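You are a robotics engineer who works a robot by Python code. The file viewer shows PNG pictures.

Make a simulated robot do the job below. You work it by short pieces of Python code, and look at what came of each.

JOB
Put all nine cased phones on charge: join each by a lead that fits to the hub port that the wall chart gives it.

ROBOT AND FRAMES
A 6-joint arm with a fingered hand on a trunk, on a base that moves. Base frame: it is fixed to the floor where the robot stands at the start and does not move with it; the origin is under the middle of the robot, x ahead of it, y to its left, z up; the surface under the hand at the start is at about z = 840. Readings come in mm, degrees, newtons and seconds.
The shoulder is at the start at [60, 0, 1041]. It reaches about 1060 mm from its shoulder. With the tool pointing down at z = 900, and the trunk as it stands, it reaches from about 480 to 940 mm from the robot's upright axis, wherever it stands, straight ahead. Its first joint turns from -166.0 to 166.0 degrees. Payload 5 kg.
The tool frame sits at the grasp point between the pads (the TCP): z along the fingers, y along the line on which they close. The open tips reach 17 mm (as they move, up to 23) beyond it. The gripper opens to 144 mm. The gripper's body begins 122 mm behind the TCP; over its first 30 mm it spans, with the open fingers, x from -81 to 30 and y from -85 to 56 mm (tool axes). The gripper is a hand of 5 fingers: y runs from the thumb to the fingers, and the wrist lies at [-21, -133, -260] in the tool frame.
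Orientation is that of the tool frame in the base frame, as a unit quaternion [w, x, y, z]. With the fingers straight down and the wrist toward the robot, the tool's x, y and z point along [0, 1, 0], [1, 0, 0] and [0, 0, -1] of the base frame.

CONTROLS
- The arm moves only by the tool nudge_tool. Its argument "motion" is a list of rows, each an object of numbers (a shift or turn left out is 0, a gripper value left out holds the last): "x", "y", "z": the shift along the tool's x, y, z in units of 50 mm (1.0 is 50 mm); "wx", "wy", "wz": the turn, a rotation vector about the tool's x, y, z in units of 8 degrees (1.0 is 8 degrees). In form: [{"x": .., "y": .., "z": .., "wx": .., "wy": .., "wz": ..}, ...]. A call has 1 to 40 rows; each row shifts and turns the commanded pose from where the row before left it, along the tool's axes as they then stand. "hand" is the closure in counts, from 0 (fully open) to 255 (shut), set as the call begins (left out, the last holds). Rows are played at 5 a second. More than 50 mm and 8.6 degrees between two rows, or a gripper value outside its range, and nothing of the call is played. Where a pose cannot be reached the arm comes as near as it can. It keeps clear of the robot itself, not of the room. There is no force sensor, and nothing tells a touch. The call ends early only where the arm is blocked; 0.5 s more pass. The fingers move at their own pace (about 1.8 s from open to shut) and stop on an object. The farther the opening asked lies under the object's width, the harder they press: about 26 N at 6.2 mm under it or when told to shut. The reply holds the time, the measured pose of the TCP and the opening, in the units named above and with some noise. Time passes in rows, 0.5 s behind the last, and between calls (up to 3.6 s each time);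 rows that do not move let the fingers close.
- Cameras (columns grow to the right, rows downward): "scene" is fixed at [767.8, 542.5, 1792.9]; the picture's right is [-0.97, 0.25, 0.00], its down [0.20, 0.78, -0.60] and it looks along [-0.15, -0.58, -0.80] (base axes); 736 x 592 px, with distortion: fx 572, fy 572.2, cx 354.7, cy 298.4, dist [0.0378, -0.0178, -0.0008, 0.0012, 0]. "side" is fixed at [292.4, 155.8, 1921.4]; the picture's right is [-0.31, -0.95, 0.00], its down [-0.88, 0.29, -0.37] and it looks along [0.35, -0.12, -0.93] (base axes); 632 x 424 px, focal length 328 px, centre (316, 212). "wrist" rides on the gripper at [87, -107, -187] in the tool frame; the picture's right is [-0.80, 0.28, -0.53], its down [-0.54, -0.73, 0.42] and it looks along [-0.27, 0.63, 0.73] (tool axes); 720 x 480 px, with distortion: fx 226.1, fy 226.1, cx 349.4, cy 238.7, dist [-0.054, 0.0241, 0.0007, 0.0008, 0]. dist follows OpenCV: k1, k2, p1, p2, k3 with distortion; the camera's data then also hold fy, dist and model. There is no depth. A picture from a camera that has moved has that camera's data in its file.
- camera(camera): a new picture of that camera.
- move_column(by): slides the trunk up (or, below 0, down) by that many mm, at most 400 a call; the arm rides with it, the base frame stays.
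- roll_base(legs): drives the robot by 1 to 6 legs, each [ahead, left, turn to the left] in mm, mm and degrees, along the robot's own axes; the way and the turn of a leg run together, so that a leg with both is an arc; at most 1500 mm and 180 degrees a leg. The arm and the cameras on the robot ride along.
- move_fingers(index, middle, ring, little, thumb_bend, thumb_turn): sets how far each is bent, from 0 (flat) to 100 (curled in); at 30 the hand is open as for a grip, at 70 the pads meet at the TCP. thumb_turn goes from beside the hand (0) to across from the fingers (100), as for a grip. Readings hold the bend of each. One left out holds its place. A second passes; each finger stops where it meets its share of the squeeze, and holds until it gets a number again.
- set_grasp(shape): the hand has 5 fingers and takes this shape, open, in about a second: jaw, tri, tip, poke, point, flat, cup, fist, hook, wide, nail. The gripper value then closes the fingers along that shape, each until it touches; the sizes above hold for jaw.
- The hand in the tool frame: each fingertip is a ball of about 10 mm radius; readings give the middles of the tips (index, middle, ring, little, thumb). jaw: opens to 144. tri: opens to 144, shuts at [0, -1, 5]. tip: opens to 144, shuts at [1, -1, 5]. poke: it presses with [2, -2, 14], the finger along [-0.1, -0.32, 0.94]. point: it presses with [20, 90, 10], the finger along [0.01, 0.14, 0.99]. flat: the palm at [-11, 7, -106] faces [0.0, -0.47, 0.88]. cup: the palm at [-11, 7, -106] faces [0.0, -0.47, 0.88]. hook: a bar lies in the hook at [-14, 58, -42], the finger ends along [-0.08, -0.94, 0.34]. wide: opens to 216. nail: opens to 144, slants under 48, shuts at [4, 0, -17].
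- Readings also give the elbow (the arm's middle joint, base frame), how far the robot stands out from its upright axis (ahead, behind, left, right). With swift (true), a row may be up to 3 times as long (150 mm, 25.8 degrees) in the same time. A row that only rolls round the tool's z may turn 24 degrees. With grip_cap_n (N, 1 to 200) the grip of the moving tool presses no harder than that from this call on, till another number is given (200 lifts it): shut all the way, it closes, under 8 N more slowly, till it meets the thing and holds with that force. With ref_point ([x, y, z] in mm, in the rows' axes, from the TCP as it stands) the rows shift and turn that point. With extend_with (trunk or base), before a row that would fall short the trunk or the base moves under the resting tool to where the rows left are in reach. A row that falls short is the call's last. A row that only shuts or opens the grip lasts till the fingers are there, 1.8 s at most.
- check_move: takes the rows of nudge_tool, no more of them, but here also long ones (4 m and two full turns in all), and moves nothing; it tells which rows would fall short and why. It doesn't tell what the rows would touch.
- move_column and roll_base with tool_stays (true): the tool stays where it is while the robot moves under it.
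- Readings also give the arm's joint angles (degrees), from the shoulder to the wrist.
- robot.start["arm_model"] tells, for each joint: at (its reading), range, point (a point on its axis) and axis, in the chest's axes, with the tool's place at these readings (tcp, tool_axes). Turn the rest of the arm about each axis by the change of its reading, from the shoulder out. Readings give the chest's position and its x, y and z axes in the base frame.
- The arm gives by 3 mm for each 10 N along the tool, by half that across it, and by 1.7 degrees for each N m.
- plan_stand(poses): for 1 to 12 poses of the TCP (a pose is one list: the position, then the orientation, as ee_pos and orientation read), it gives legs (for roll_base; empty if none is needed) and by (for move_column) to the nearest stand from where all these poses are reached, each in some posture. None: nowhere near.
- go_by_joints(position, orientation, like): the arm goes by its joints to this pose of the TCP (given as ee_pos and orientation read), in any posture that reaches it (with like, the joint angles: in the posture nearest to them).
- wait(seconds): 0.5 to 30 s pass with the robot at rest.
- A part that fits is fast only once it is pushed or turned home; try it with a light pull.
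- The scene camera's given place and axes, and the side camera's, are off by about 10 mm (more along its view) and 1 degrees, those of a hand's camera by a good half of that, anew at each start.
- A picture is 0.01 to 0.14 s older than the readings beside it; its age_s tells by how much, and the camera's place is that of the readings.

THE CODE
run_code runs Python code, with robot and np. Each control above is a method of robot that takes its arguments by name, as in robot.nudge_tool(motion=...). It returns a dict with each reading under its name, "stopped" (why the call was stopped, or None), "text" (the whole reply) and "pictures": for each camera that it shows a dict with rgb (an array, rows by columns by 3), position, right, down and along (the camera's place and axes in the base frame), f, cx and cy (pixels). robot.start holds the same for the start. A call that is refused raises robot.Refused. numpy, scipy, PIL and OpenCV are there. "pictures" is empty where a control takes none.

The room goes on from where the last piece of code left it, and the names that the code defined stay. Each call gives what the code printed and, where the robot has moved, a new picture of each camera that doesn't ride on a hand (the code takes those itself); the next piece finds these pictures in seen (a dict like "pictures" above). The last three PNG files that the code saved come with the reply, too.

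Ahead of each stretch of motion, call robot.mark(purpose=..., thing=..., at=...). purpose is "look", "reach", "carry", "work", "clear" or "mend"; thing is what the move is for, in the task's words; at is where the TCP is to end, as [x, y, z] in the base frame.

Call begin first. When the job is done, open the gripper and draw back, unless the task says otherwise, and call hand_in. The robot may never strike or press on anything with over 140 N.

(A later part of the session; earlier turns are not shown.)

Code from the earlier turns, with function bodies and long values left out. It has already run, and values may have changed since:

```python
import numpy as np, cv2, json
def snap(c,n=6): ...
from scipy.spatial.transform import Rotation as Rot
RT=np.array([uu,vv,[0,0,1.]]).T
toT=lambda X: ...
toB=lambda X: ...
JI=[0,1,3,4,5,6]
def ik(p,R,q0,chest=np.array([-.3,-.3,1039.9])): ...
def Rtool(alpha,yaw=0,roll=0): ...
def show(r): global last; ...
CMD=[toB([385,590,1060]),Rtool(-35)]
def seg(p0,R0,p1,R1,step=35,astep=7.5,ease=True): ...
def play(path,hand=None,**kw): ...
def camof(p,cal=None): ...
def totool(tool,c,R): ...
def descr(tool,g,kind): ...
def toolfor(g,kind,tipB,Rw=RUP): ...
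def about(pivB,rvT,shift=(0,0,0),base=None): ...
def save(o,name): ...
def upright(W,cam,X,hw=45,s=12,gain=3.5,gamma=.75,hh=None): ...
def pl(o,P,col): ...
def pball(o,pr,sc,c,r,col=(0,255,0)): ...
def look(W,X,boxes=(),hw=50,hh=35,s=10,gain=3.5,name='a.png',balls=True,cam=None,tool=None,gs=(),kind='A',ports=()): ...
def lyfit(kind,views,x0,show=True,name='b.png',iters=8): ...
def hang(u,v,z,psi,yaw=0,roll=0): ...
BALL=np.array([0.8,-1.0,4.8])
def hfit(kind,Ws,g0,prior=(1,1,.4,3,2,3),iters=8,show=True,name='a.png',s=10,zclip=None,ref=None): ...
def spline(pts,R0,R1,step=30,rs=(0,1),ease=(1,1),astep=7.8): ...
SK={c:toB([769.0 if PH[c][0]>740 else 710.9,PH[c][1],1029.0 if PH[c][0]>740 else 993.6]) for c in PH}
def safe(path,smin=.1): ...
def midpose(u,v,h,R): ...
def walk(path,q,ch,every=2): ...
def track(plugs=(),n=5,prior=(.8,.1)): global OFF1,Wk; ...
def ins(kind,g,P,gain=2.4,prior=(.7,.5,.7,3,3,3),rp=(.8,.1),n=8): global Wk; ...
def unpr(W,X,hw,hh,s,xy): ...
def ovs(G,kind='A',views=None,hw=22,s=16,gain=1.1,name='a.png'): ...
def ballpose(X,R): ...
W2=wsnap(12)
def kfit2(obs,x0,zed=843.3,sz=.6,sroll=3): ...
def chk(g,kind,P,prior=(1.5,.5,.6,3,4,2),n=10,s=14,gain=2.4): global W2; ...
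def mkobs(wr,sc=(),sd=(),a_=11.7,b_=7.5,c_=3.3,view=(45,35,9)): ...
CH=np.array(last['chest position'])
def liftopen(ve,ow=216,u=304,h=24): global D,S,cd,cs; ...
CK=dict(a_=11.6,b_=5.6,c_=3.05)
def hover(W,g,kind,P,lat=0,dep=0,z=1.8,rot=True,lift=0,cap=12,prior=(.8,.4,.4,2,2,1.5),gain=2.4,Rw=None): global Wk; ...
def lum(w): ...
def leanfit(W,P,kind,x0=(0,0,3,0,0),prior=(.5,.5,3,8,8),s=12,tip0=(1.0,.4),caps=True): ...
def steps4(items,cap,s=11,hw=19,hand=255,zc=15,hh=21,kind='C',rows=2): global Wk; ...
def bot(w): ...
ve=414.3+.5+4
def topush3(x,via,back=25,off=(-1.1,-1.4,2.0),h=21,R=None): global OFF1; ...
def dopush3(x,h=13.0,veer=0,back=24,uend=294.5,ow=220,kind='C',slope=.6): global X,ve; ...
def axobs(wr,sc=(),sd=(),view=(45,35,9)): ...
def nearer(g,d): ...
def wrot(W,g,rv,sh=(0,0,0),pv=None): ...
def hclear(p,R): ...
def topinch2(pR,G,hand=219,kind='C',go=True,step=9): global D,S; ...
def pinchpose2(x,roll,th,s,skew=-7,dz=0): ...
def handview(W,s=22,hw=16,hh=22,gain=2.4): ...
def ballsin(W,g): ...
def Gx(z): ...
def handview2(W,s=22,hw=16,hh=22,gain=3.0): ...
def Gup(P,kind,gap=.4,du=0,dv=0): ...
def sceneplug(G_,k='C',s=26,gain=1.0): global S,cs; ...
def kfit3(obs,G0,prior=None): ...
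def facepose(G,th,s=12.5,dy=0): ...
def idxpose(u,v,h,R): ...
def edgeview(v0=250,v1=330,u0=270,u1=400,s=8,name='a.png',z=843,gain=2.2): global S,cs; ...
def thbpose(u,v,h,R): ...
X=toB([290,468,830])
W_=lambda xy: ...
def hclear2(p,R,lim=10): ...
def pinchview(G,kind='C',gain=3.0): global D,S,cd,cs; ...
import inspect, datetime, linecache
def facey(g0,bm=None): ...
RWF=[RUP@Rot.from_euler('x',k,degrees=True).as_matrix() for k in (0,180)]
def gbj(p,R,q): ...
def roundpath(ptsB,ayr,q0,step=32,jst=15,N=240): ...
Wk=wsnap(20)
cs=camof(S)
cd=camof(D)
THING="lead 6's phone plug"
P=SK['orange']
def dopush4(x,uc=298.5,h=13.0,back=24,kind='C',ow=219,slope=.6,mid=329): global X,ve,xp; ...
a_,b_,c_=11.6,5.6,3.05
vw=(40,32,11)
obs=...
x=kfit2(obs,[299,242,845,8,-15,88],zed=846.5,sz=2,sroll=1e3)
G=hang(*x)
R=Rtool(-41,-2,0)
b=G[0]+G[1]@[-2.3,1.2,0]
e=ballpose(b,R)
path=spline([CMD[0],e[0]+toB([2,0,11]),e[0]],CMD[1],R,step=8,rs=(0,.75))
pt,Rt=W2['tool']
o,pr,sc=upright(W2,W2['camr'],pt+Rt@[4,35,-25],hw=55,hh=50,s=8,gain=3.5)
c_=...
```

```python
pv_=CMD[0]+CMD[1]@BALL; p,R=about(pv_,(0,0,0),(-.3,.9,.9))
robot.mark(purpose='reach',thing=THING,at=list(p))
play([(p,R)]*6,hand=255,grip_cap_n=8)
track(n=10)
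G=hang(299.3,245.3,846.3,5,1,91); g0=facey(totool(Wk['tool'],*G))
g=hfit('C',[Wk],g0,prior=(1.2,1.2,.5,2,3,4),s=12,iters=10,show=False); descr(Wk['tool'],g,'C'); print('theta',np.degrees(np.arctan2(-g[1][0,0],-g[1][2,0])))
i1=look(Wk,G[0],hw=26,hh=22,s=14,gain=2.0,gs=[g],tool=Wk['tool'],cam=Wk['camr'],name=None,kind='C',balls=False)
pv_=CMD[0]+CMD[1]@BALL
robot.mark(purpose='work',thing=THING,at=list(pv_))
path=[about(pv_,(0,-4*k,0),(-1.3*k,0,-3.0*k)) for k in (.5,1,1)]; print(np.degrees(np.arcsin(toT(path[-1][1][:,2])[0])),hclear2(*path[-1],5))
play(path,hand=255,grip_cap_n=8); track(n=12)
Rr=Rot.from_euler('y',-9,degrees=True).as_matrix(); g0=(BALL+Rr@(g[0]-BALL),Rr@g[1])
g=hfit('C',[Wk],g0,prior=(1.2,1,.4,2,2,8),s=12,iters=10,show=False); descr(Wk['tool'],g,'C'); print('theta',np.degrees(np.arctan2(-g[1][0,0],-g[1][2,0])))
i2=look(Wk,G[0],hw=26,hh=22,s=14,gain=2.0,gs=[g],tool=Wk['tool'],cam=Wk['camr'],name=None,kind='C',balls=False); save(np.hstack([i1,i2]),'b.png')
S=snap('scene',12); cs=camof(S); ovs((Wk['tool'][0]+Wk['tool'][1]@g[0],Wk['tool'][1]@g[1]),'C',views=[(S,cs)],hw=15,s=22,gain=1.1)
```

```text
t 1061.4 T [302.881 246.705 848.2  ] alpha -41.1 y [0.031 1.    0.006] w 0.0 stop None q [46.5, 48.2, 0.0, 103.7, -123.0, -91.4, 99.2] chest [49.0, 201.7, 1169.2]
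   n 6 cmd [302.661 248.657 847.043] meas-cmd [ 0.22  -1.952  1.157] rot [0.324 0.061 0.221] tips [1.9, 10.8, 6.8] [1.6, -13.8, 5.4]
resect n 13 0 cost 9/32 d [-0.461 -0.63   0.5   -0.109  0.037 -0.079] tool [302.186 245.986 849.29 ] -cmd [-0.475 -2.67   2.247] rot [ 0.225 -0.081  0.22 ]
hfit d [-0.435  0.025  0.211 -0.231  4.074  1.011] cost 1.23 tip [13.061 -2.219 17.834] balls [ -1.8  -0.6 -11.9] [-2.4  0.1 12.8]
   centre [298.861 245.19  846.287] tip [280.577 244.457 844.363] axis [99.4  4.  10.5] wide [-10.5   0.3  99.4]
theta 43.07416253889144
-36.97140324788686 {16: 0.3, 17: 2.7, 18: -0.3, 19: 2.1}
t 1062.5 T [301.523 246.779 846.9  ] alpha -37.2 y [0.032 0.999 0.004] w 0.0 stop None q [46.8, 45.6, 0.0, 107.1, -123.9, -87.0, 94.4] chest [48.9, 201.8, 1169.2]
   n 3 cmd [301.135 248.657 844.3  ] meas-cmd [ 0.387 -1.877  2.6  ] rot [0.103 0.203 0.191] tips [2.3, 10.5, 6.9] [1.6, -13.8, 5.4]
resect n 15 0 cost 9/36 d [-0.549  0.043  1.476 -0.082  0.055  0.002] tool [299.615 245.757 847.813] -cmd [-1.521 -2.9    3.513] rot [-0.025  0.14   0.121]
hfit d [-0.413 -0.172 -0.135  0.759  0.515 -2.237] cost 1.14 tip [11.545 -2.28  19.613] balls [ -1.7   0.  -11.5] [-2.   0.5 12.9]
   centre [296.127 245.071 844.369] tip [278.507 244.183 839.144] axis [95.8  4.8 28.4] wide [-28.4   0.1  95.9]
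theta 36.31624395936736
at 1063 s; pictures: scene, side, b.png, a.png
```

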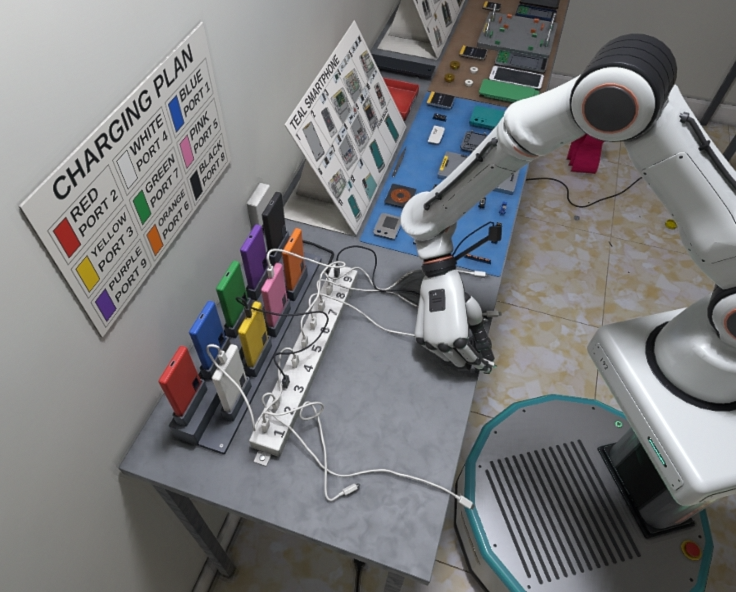

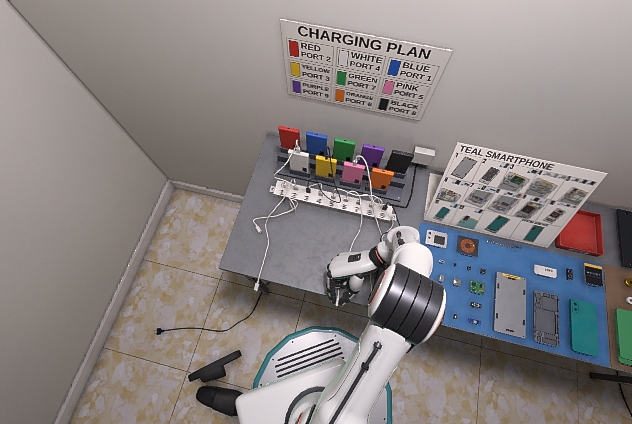

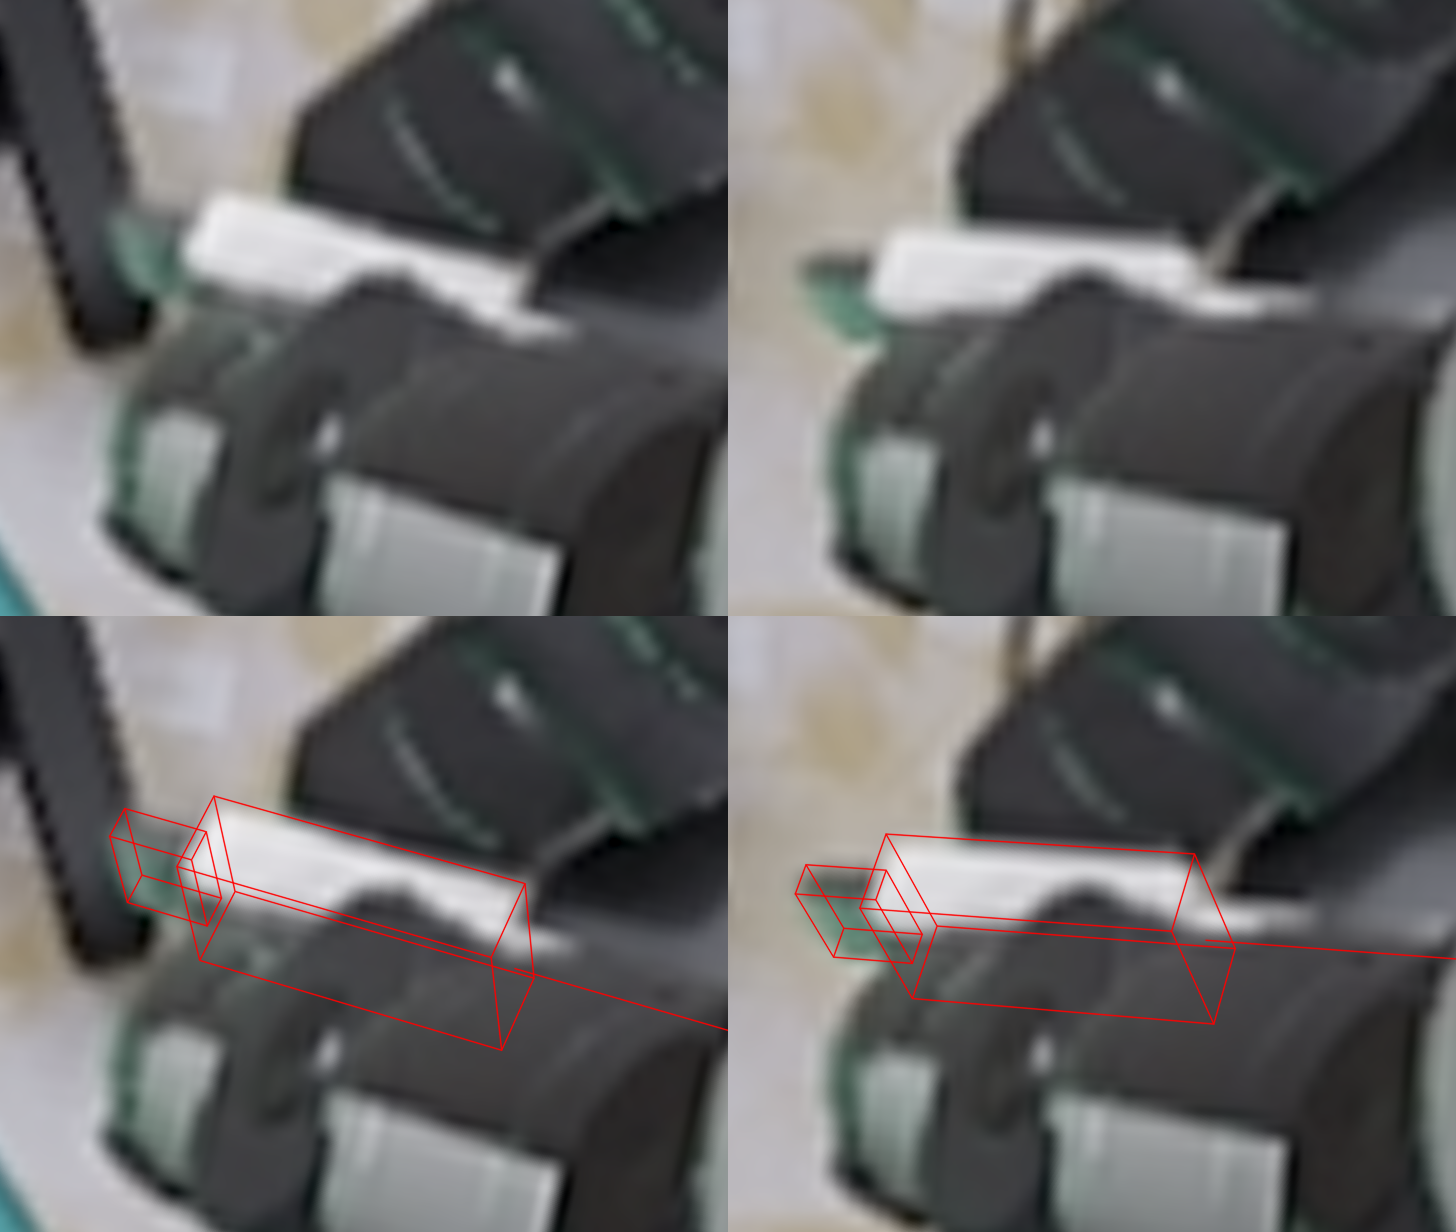

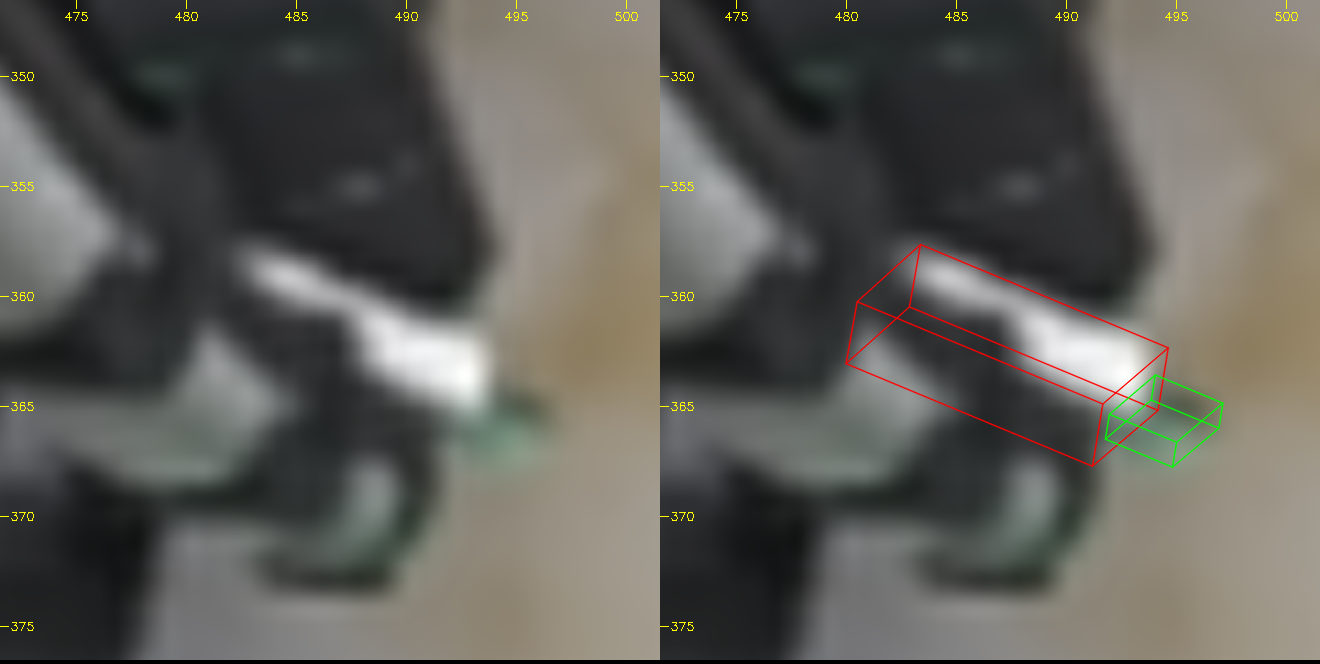

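```python
g=hfit('C',[Wk],g,prior=(1.2,.6,.5,1.5,3,5),s=12,iters=12,show=False); print('theta',np.degrees(np.arctan2(-g[1][0,0],-g[1][2,0]))); print(g[0],g[1].round(2))
def facecarry(g,P,via0,midp,cap=13,end=(-12,5,24),hov=7,go=True):
    Rw=min(RWF,key=lambda Rw:-toT(toolfor(g,'C',P,Rw)[1][:,1])[0]); pE,RE=toolfor(g,'C',P+[0,0,hov],Rw); pE=pE-toB([-1.1,-.5,1.7])
    pre=spline([CMD[0],CMD[0]+toB([-3,0,14]),CMD[0]+toB([8,0,55]),toB(via0)],CMD[1],Rtool(-3,-15,3),step=30,rs=(.08,1),ease=(1,0))
    q1=walk(pre,last['joint angles'],CH,0); best=None
    for mid in [(40,-50,22),(38,-50,26),(35,-50,19),(42,-50,28),(35,-45,28),(30,-50,24)]:
        r_=roundpath([pre[-1][0],toB(midp),pE+toB(end)],[pre[-1][1],Rtool(*mid),RE],q1,N=120); print(mid,len(r_[0]),round(r_[1],3),r_[2],r_[3],r_[4][JI].round())
        if r_[1]>.105 and 60<r_[4][4]<155 and r_[3][3]<155 and r_[2][5]>-165: best=r_; break
    path=pre+best[0]+seg(*best[0][-1],pE,RE,step=12)
    walk(path,last['joint angles'],CH,0); safe(path,smin=.09)
    if not go: return Rw
    robot.mark(purpose='carry',thing=THING,at=list(pE))
    play(path+[path[-1]],hand=255,grip_cap_n=cap); return Rw
RwF=facecarry(g,P,(400,240,985),(560,235,1085))
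g=ins('C',g,P,prior=(1,.6,.5,1.5,3,5),rp=(2,.3),n=14,gain=2.6); print('theta',np.degrees(np.arctan2(-g[1][0,0],-g[1][2,0])))
save(Wk['rgb'],'c.png')
```

```text
hfit d [ 0.004 -0.062 -0.022  0.183 -0.058  0.131] cost 1.13 tip [11.46  -2.238 19.674] balls [ -1.7   0.  -11.5] [-2.   0.6 12.9]
theta 36.1850346990824
[ 0.631 -0.783  4.87 ] [[-0.59  0.81 -0.05]
 [ 0.08 -0.01 -1.  ]
 [-0.8  -0.59 -0.06]]
  min {'slab': 5, 'leg': 301, 'slip': 845, 'hub': 156, 'ph': 176, 'wall': 325, 'ph2': 226, 'cords': 160, 'base': 545, 'floor': 857}
(40, -50, 22) 21 0.182 [  22.   -4.   92. -113.  -71. -115.] [ 52.  31. 142. 120. -31.  77.] [  22.   31.   92.  120.  -45. -115.]
  min {'slab': 5, 'leg': 301, 'slip': 845, 'hub': 148, 'ph': 7, 'wall': 76, 'ph2': 0, 'cords': 132, 'base': 545, 'floor': 857}
   rows 32 jstep 15 smin 0.18 [  22.   -4.   90. -124.  -87. -115.] [ 52.  44. 142. 120. -31.  95.] cam z 1059
t 1070.3 T [ 711.491  199.519 1023.3  ] alpha 4.1 y [ 0.997 -0.008  0.077] w 0.0 stop None q [22.5, 34.1, 0.0, 90.9, 118.0, -43.4, -114.0] chest [50.4, 201.3, 1169.4]
   n 33 cmd [ 712.465  198.978 1021.651] meas-cmd [-0.974  0.541  1.649] rot [0.396 0.122 0.162] tips [1.7, 10.8, 7.1] [1.0, -12.0, 5.4]
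resect n 4 7 cost 37/179 d [ 0.965 -0.227 -0.076  0.007 -0.034  0.008] tool [ 711.281  198.925 1023.256] -cmd [-1.183 -0.053  1.605] rot [0.494 0.183 0.142]
hfit d [ 0.439  0.065 -0.24  -0.001  0.058 -2.226] cost 0.94 tip [11.834 -1.99  18.862] balls [ -1.9  -0.7 -11.5] [-2.  -0.  11.4]
   centre [ 711.05   196.661 1019.326] tip [ 710.97   197.534 1000.947] axis [ 0.4 -4.7 99.9] wide [-0.2 99.9  4.7]
   tip-target [0.07 1.42 7.35]
theta 38.41706666771884
at 1070 s; pictures: scene, side, a.png, b.png, c.png
```

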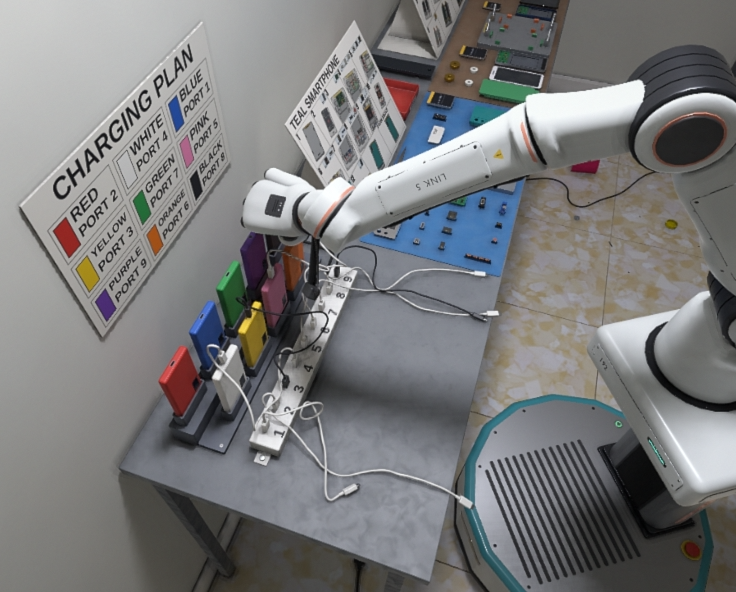

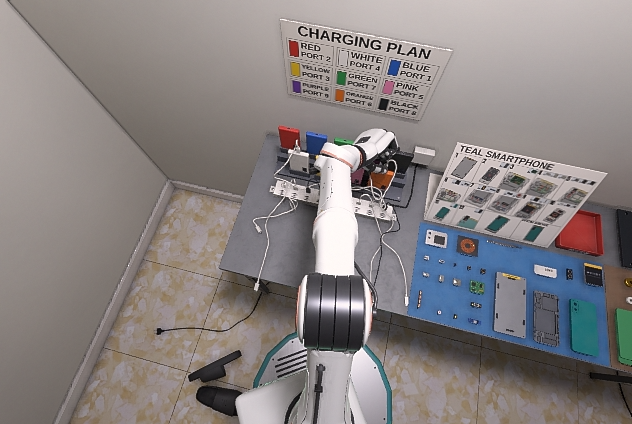

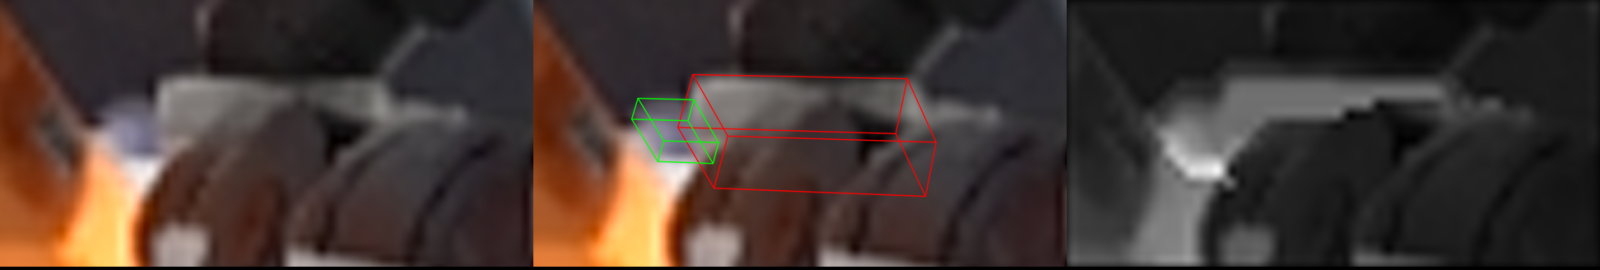

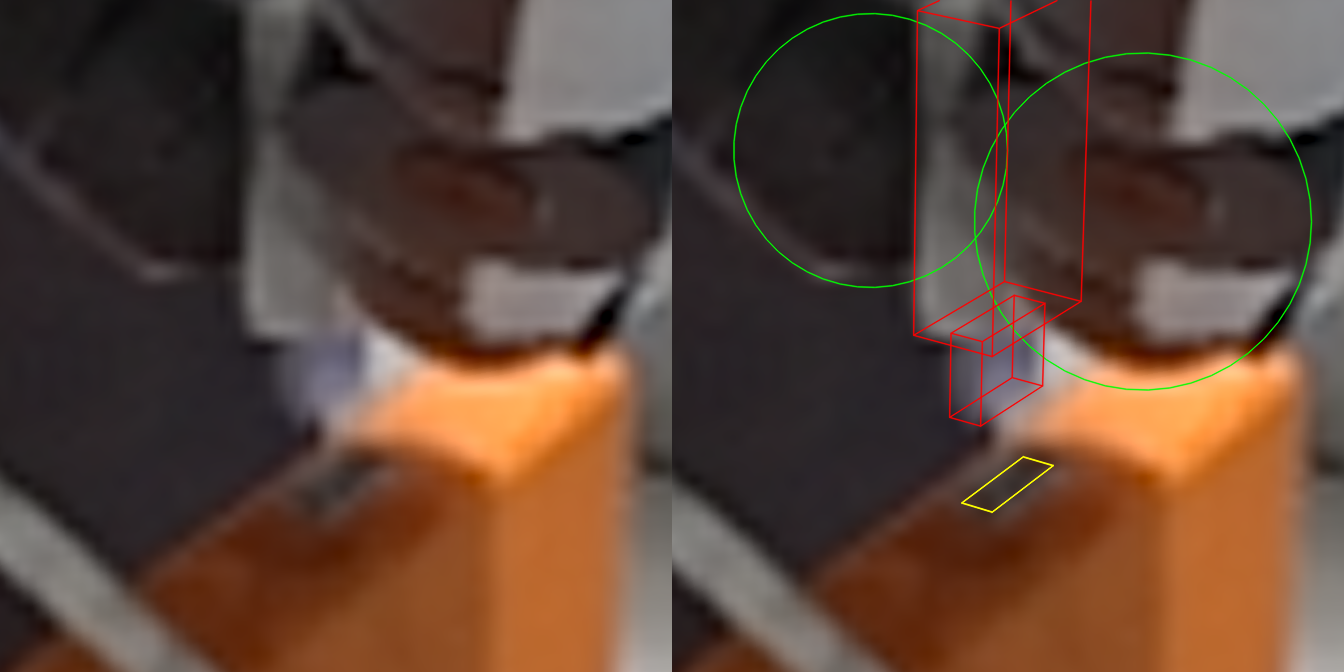

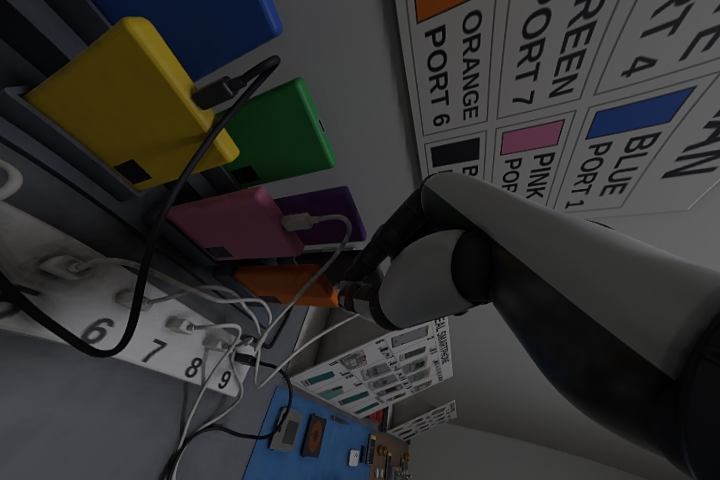

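```python
g=hover(Wk,g,'C',P,z=2.0,cap=13,Rw=RwF,prior=(.5,.3,.3,1,1.5,1.5),gain=2.6)
Pp=SK['pink']; Gs,im=leanfit(Wk,Pp,'C',x0=(0,0,.5,0,0),tip0=(0.2,0.2),caps=False)
i1=look(Wk,Pp+[0,0,12],hw=15,hh=22,s=18,gain=2.4,gs=[totool(Wk['tool'],*Gs)],tool=Wk['tool'],cam=Wk['camr'],ports=[Pp],name=None,kind='C',balls=False)
i2=upright(Wk,Wk['camr'],SK['yellow']+[0,0,12],hw=15,hh=22,s=18,gain=2.4)[0]; save(np.hstack([i1,i2]),'b.png')
```

```text
rows 3 jstep 3 smin 0.25 [  21.   35.   91.  115.  -46. -111.] [  22.   36.   91.  116.  -45. -110.] cam z 1098
t 1071.0 T [ 711.224  198.275 1018.7  ] alpha 4.6 y [ 0.996 -0.006  0.085] w 0.0 stop None q [21.5, 35.2, 0.0, 91.0, 114.8, -45.8, -110.5] chest [50.5, 201.4, 1169.4]
   n 3 cmd [ 712.304  198.617 1016.215] meas-cmd [-1.08  -0.342  2.485] rot [ 0.358 -0.059  0.21 ] tips [1.7, 10.8, 7.1] [0.3, -13.4, 5.5]
resect n 4 7 cost 52/171 d [ 1.775 -0.135 -1.649  0.111 -0.087  0.119] tool [ 711.33   198.331 1018.8  ] -cmd [-0.974 -0.286  2.586] rot [ 0.483 -0.027  0.266]
hfit d [ 0.399 -0.072 -0.13  -0.004  0.781 -0.148] cost 1.13 tip [11.559 -2.078 18.557] balls [ -2.2  -0.6 -11.4] [-2.3 -0.6 12.9]
   centre [ 711.258  195.811 1015.38 ] tip [711.076 195.854 996.981] axis [  1.   -0.2 100. ] wide [ -0.2 100.    0.2]
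   tip-target [ 0.18 -0.26  3.38] lat -0.01 dep 0.32 w 0.0
tip -0.13 -0.06 gap -0.00 lean u 0.1 v -0.3 cost 1.08
at 1071 s; pictures: scene, side, a.png, b.png
```

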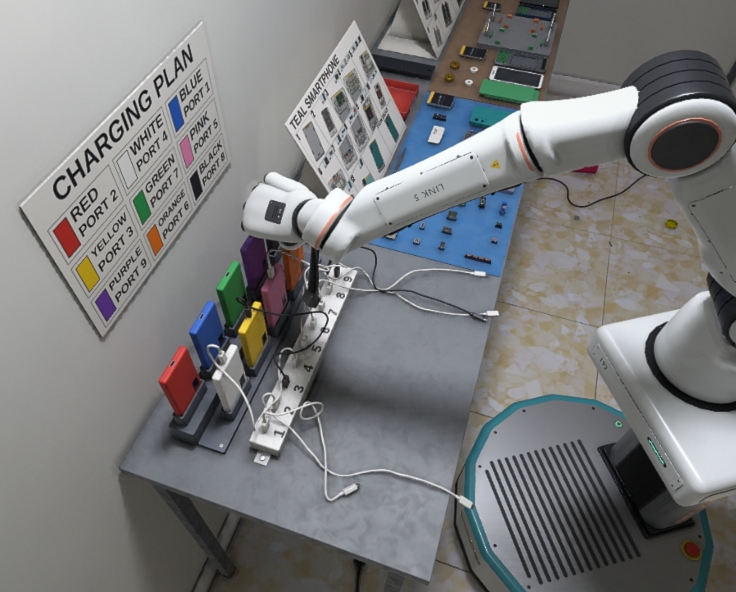

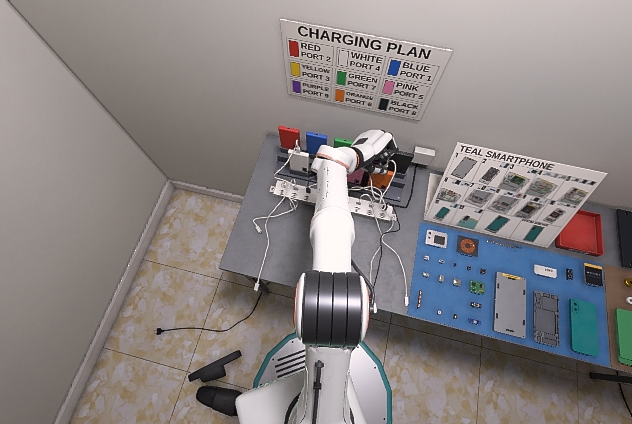

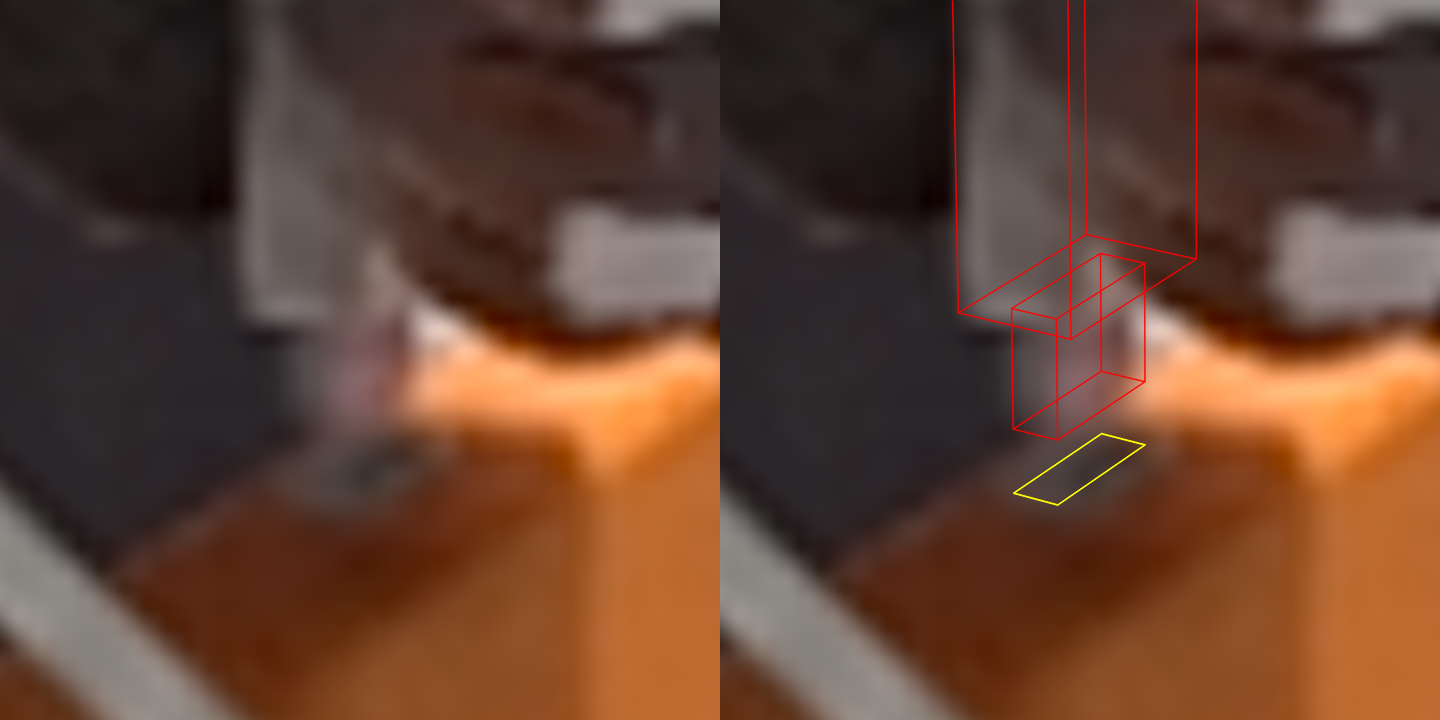

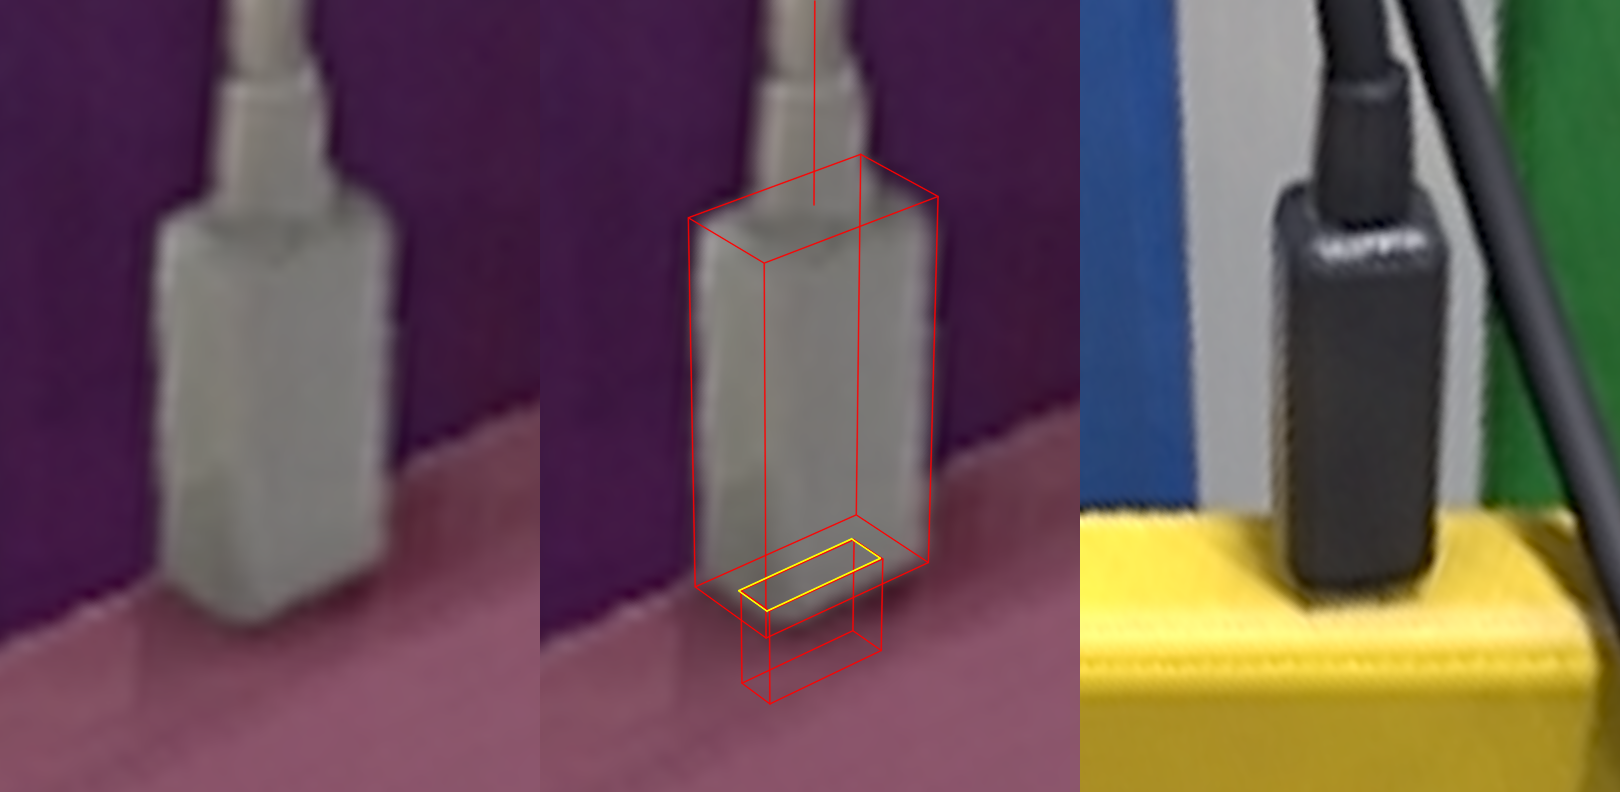

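```python
p0,R0=CMD[0].copy(),CMD[1].copy(); piv=P.copy()
robot.mark(purpose='work',thing=THING,at=list(p0+[0,0,-8]))
steps4([((-.1,.2,-3.2),(0,0,0)),((-.1,.2,-5.4),(0,0,0)),((-.1,.2,-7.6),(0,0,0))],13,s=20,hw=15,zc=9,hh=18)
cv2.imwrite('c.png',cv2.imread('a.png'))
g=chk(g,'C',P,prior=(1.5,.5,.5,2,3,3),gain=2.6)
```

```text
(-0.1, 0.2, -3.2) (0, 0, 0) t 1071.6 z 1015.4 lag [-0.9 -0.4  2.4] w 0.0 [ 1.7 10.8  7.1] [  0.3 -13.4   5.5] balls [11.7 -0.9 16.2] [-12.6  -0.8  16.3]
(-0.1, 0.2, -5.4) (0, 0, 0) t 1072.5 z 1014.4 lag [-0.8  0.   3.6] w 0.0 [1.3 9.8 6.9] [ -0.3 -12.1   5.5] balls [10.7 -0.6 15.4] [-11.3  -0.9  15.7]
(-0.1, 0.2, -7.6) (0, 0, 0) t 1073.0 z 1013.6 lag [-0.5  0.2  4.9] w 0.0 [1.3 9.8 6.9] [ -0.3 -12.1   5.5] balls [11.  -0.5 14.6] [-11.   -0.7  14.9]
resect n 4 7 cost 51/168 d [ 1.203  1.042 -2.299  0.013 -0.027 -0.031] tool [ 711.66   199.    1013.537] -cmd [-0.544  0.183  4.922] rot [0.268 0.021 0.146]
hfit d [ 1.152 -0.074  0.203 -0.643  1.495 -0.095] cost 0.83 tip [10.765 -2.649 17.634] balls [ -2.7  -0.6 -10.6] [-3.3 -1.1 11.3]
   centre [ 711.389  196.395 1011.28 ] tip [710.712 196.403 992.892] axis [ 3.7 -0.  99.9] wide [  1.1 100.    0. ]
tip-P [-0.188  0.286 -0.708] w 0.0
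at 1073 s; pictures: scene, side, c.png, a.png
```

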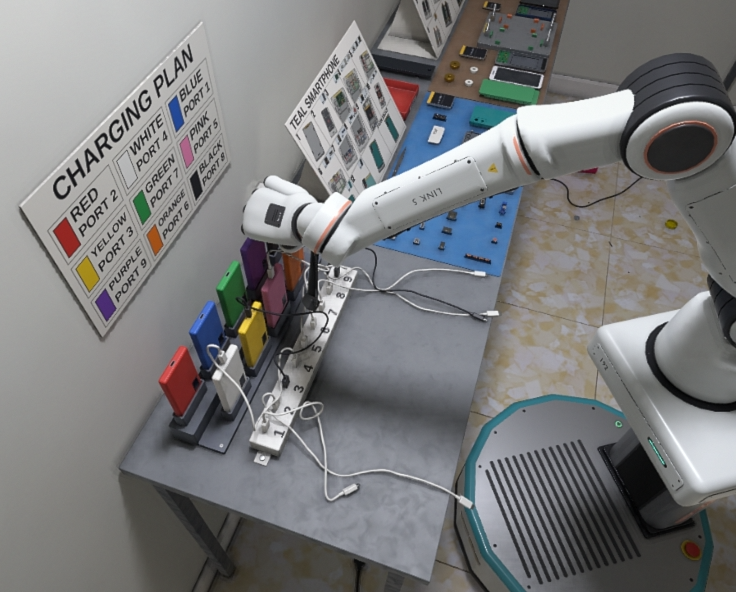

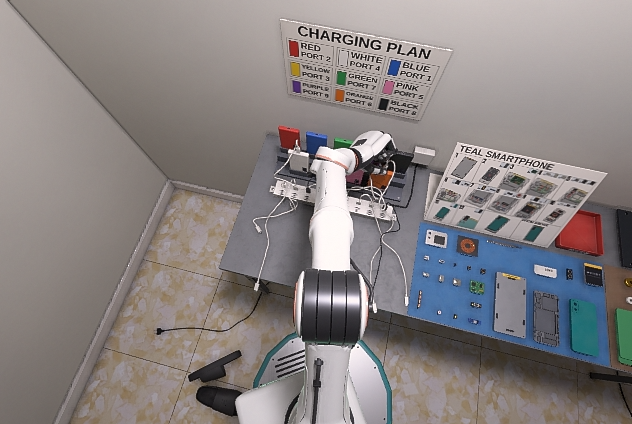

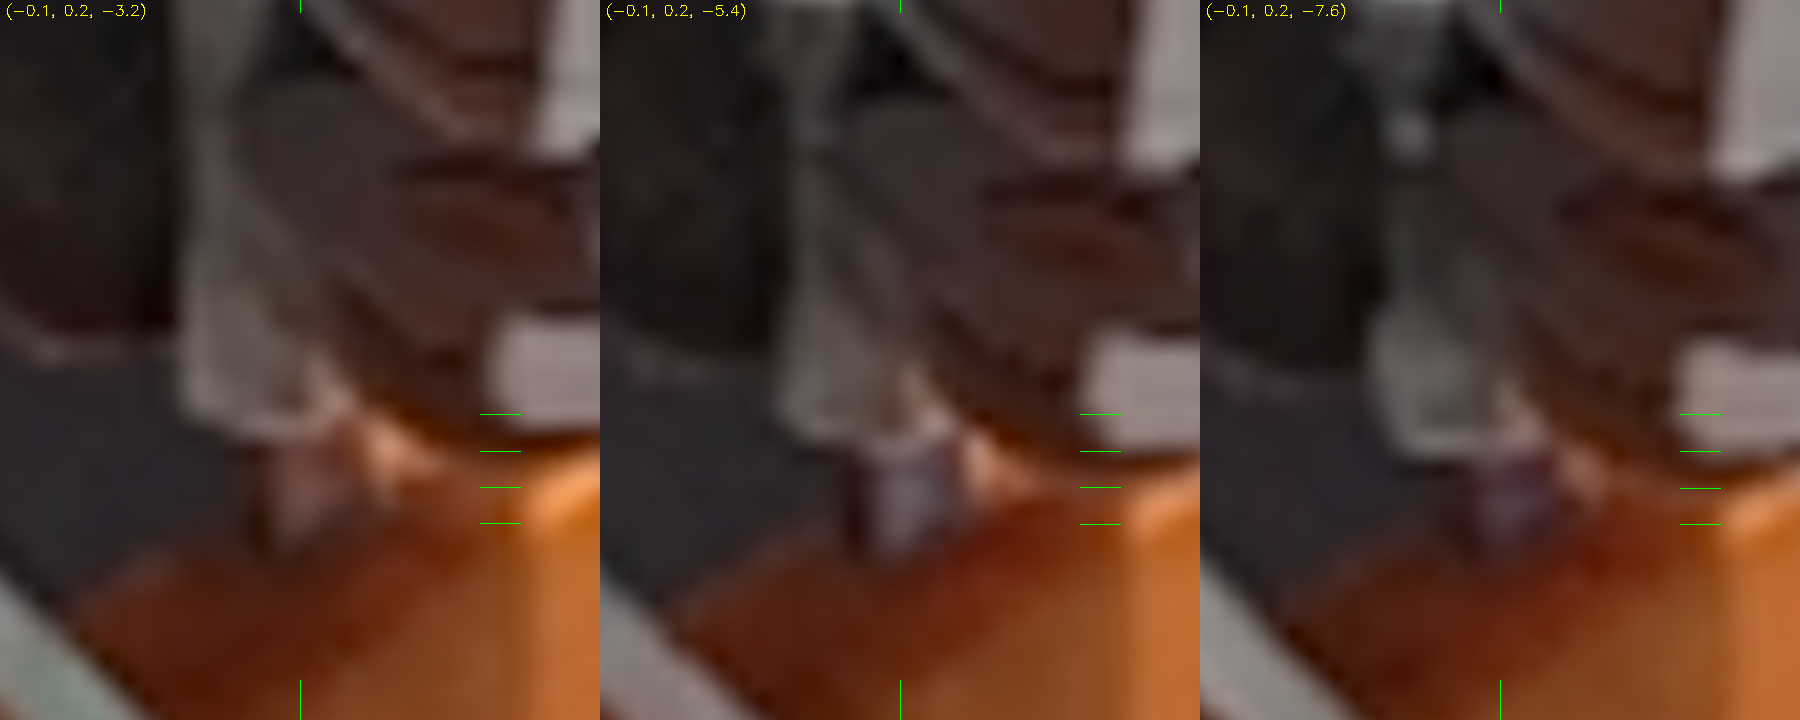

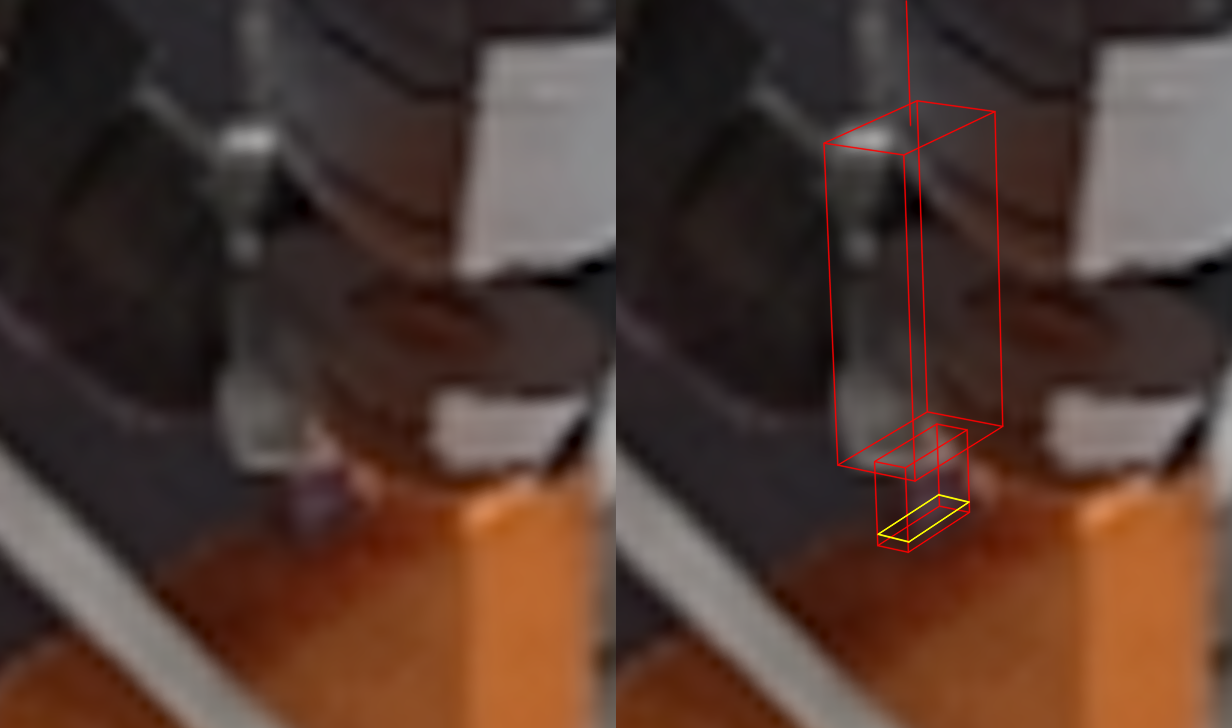

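```python
steps4([((-.8,-.1,-9.3),(0,0,0)),((-1.0,-.2,-11.3),(0,0,0))],19,s=18,hw=16,zc=13,hh=22)
cv2.imwrite('c.png',cv2.imread('a.png'))
g=chk(g,'C',P,prior=(1.5,.5,.5,2,3,3),gain=3)
```

```text
(-0.8, -0.1, -9.3) (0, 0, 0) t 1073.9 z 1010.1 lag [0.3 2.8 3.1] w 0.0 [ 4.6 10.6  7.3] [-3.6 -9.3  4.2] balls [12.2  4.1  8.8] [-8.3 -0.2 14.6]
(-1.0, -0.2, -11.3) (0, 0, 0) t 1074.7 z 1010.3 lag [0.1 2.  5.4] w 0.0 [ 3.8 11.   6.7] [ -2.9 -10.9   3.4] balls [12.2  3.  10.1] [-10.3  -0.1  15. ]
resect n 3 7 cost 40/165 d [ 0.106  0.529 -0.972 -0.002  0.011  0.098] tool [ 711.449  200.394 1010.338] -cmd [0.145 1.977 5.423] rot [ 0.405 -0.133  0.324]
hfit d [-0.351 -0.058  0.106  0.088  0.351  0.466] cost 0.37 tip [10.804 -2.91  18.014] balls [ -3.5   1.5 -12.1] [ 0.4 -1.8 10.4]
   centre [ 711.073  197.736 1007.726] tip [710.332 197.637 989.341] axis [ 4.   0.5 99.9] wide [  0.6 100.   -0.6]
tip-P [-0.568  1.521 -4.259] w 0.0
at 1075 s; pictures: scene, side, c.png, a.png
```

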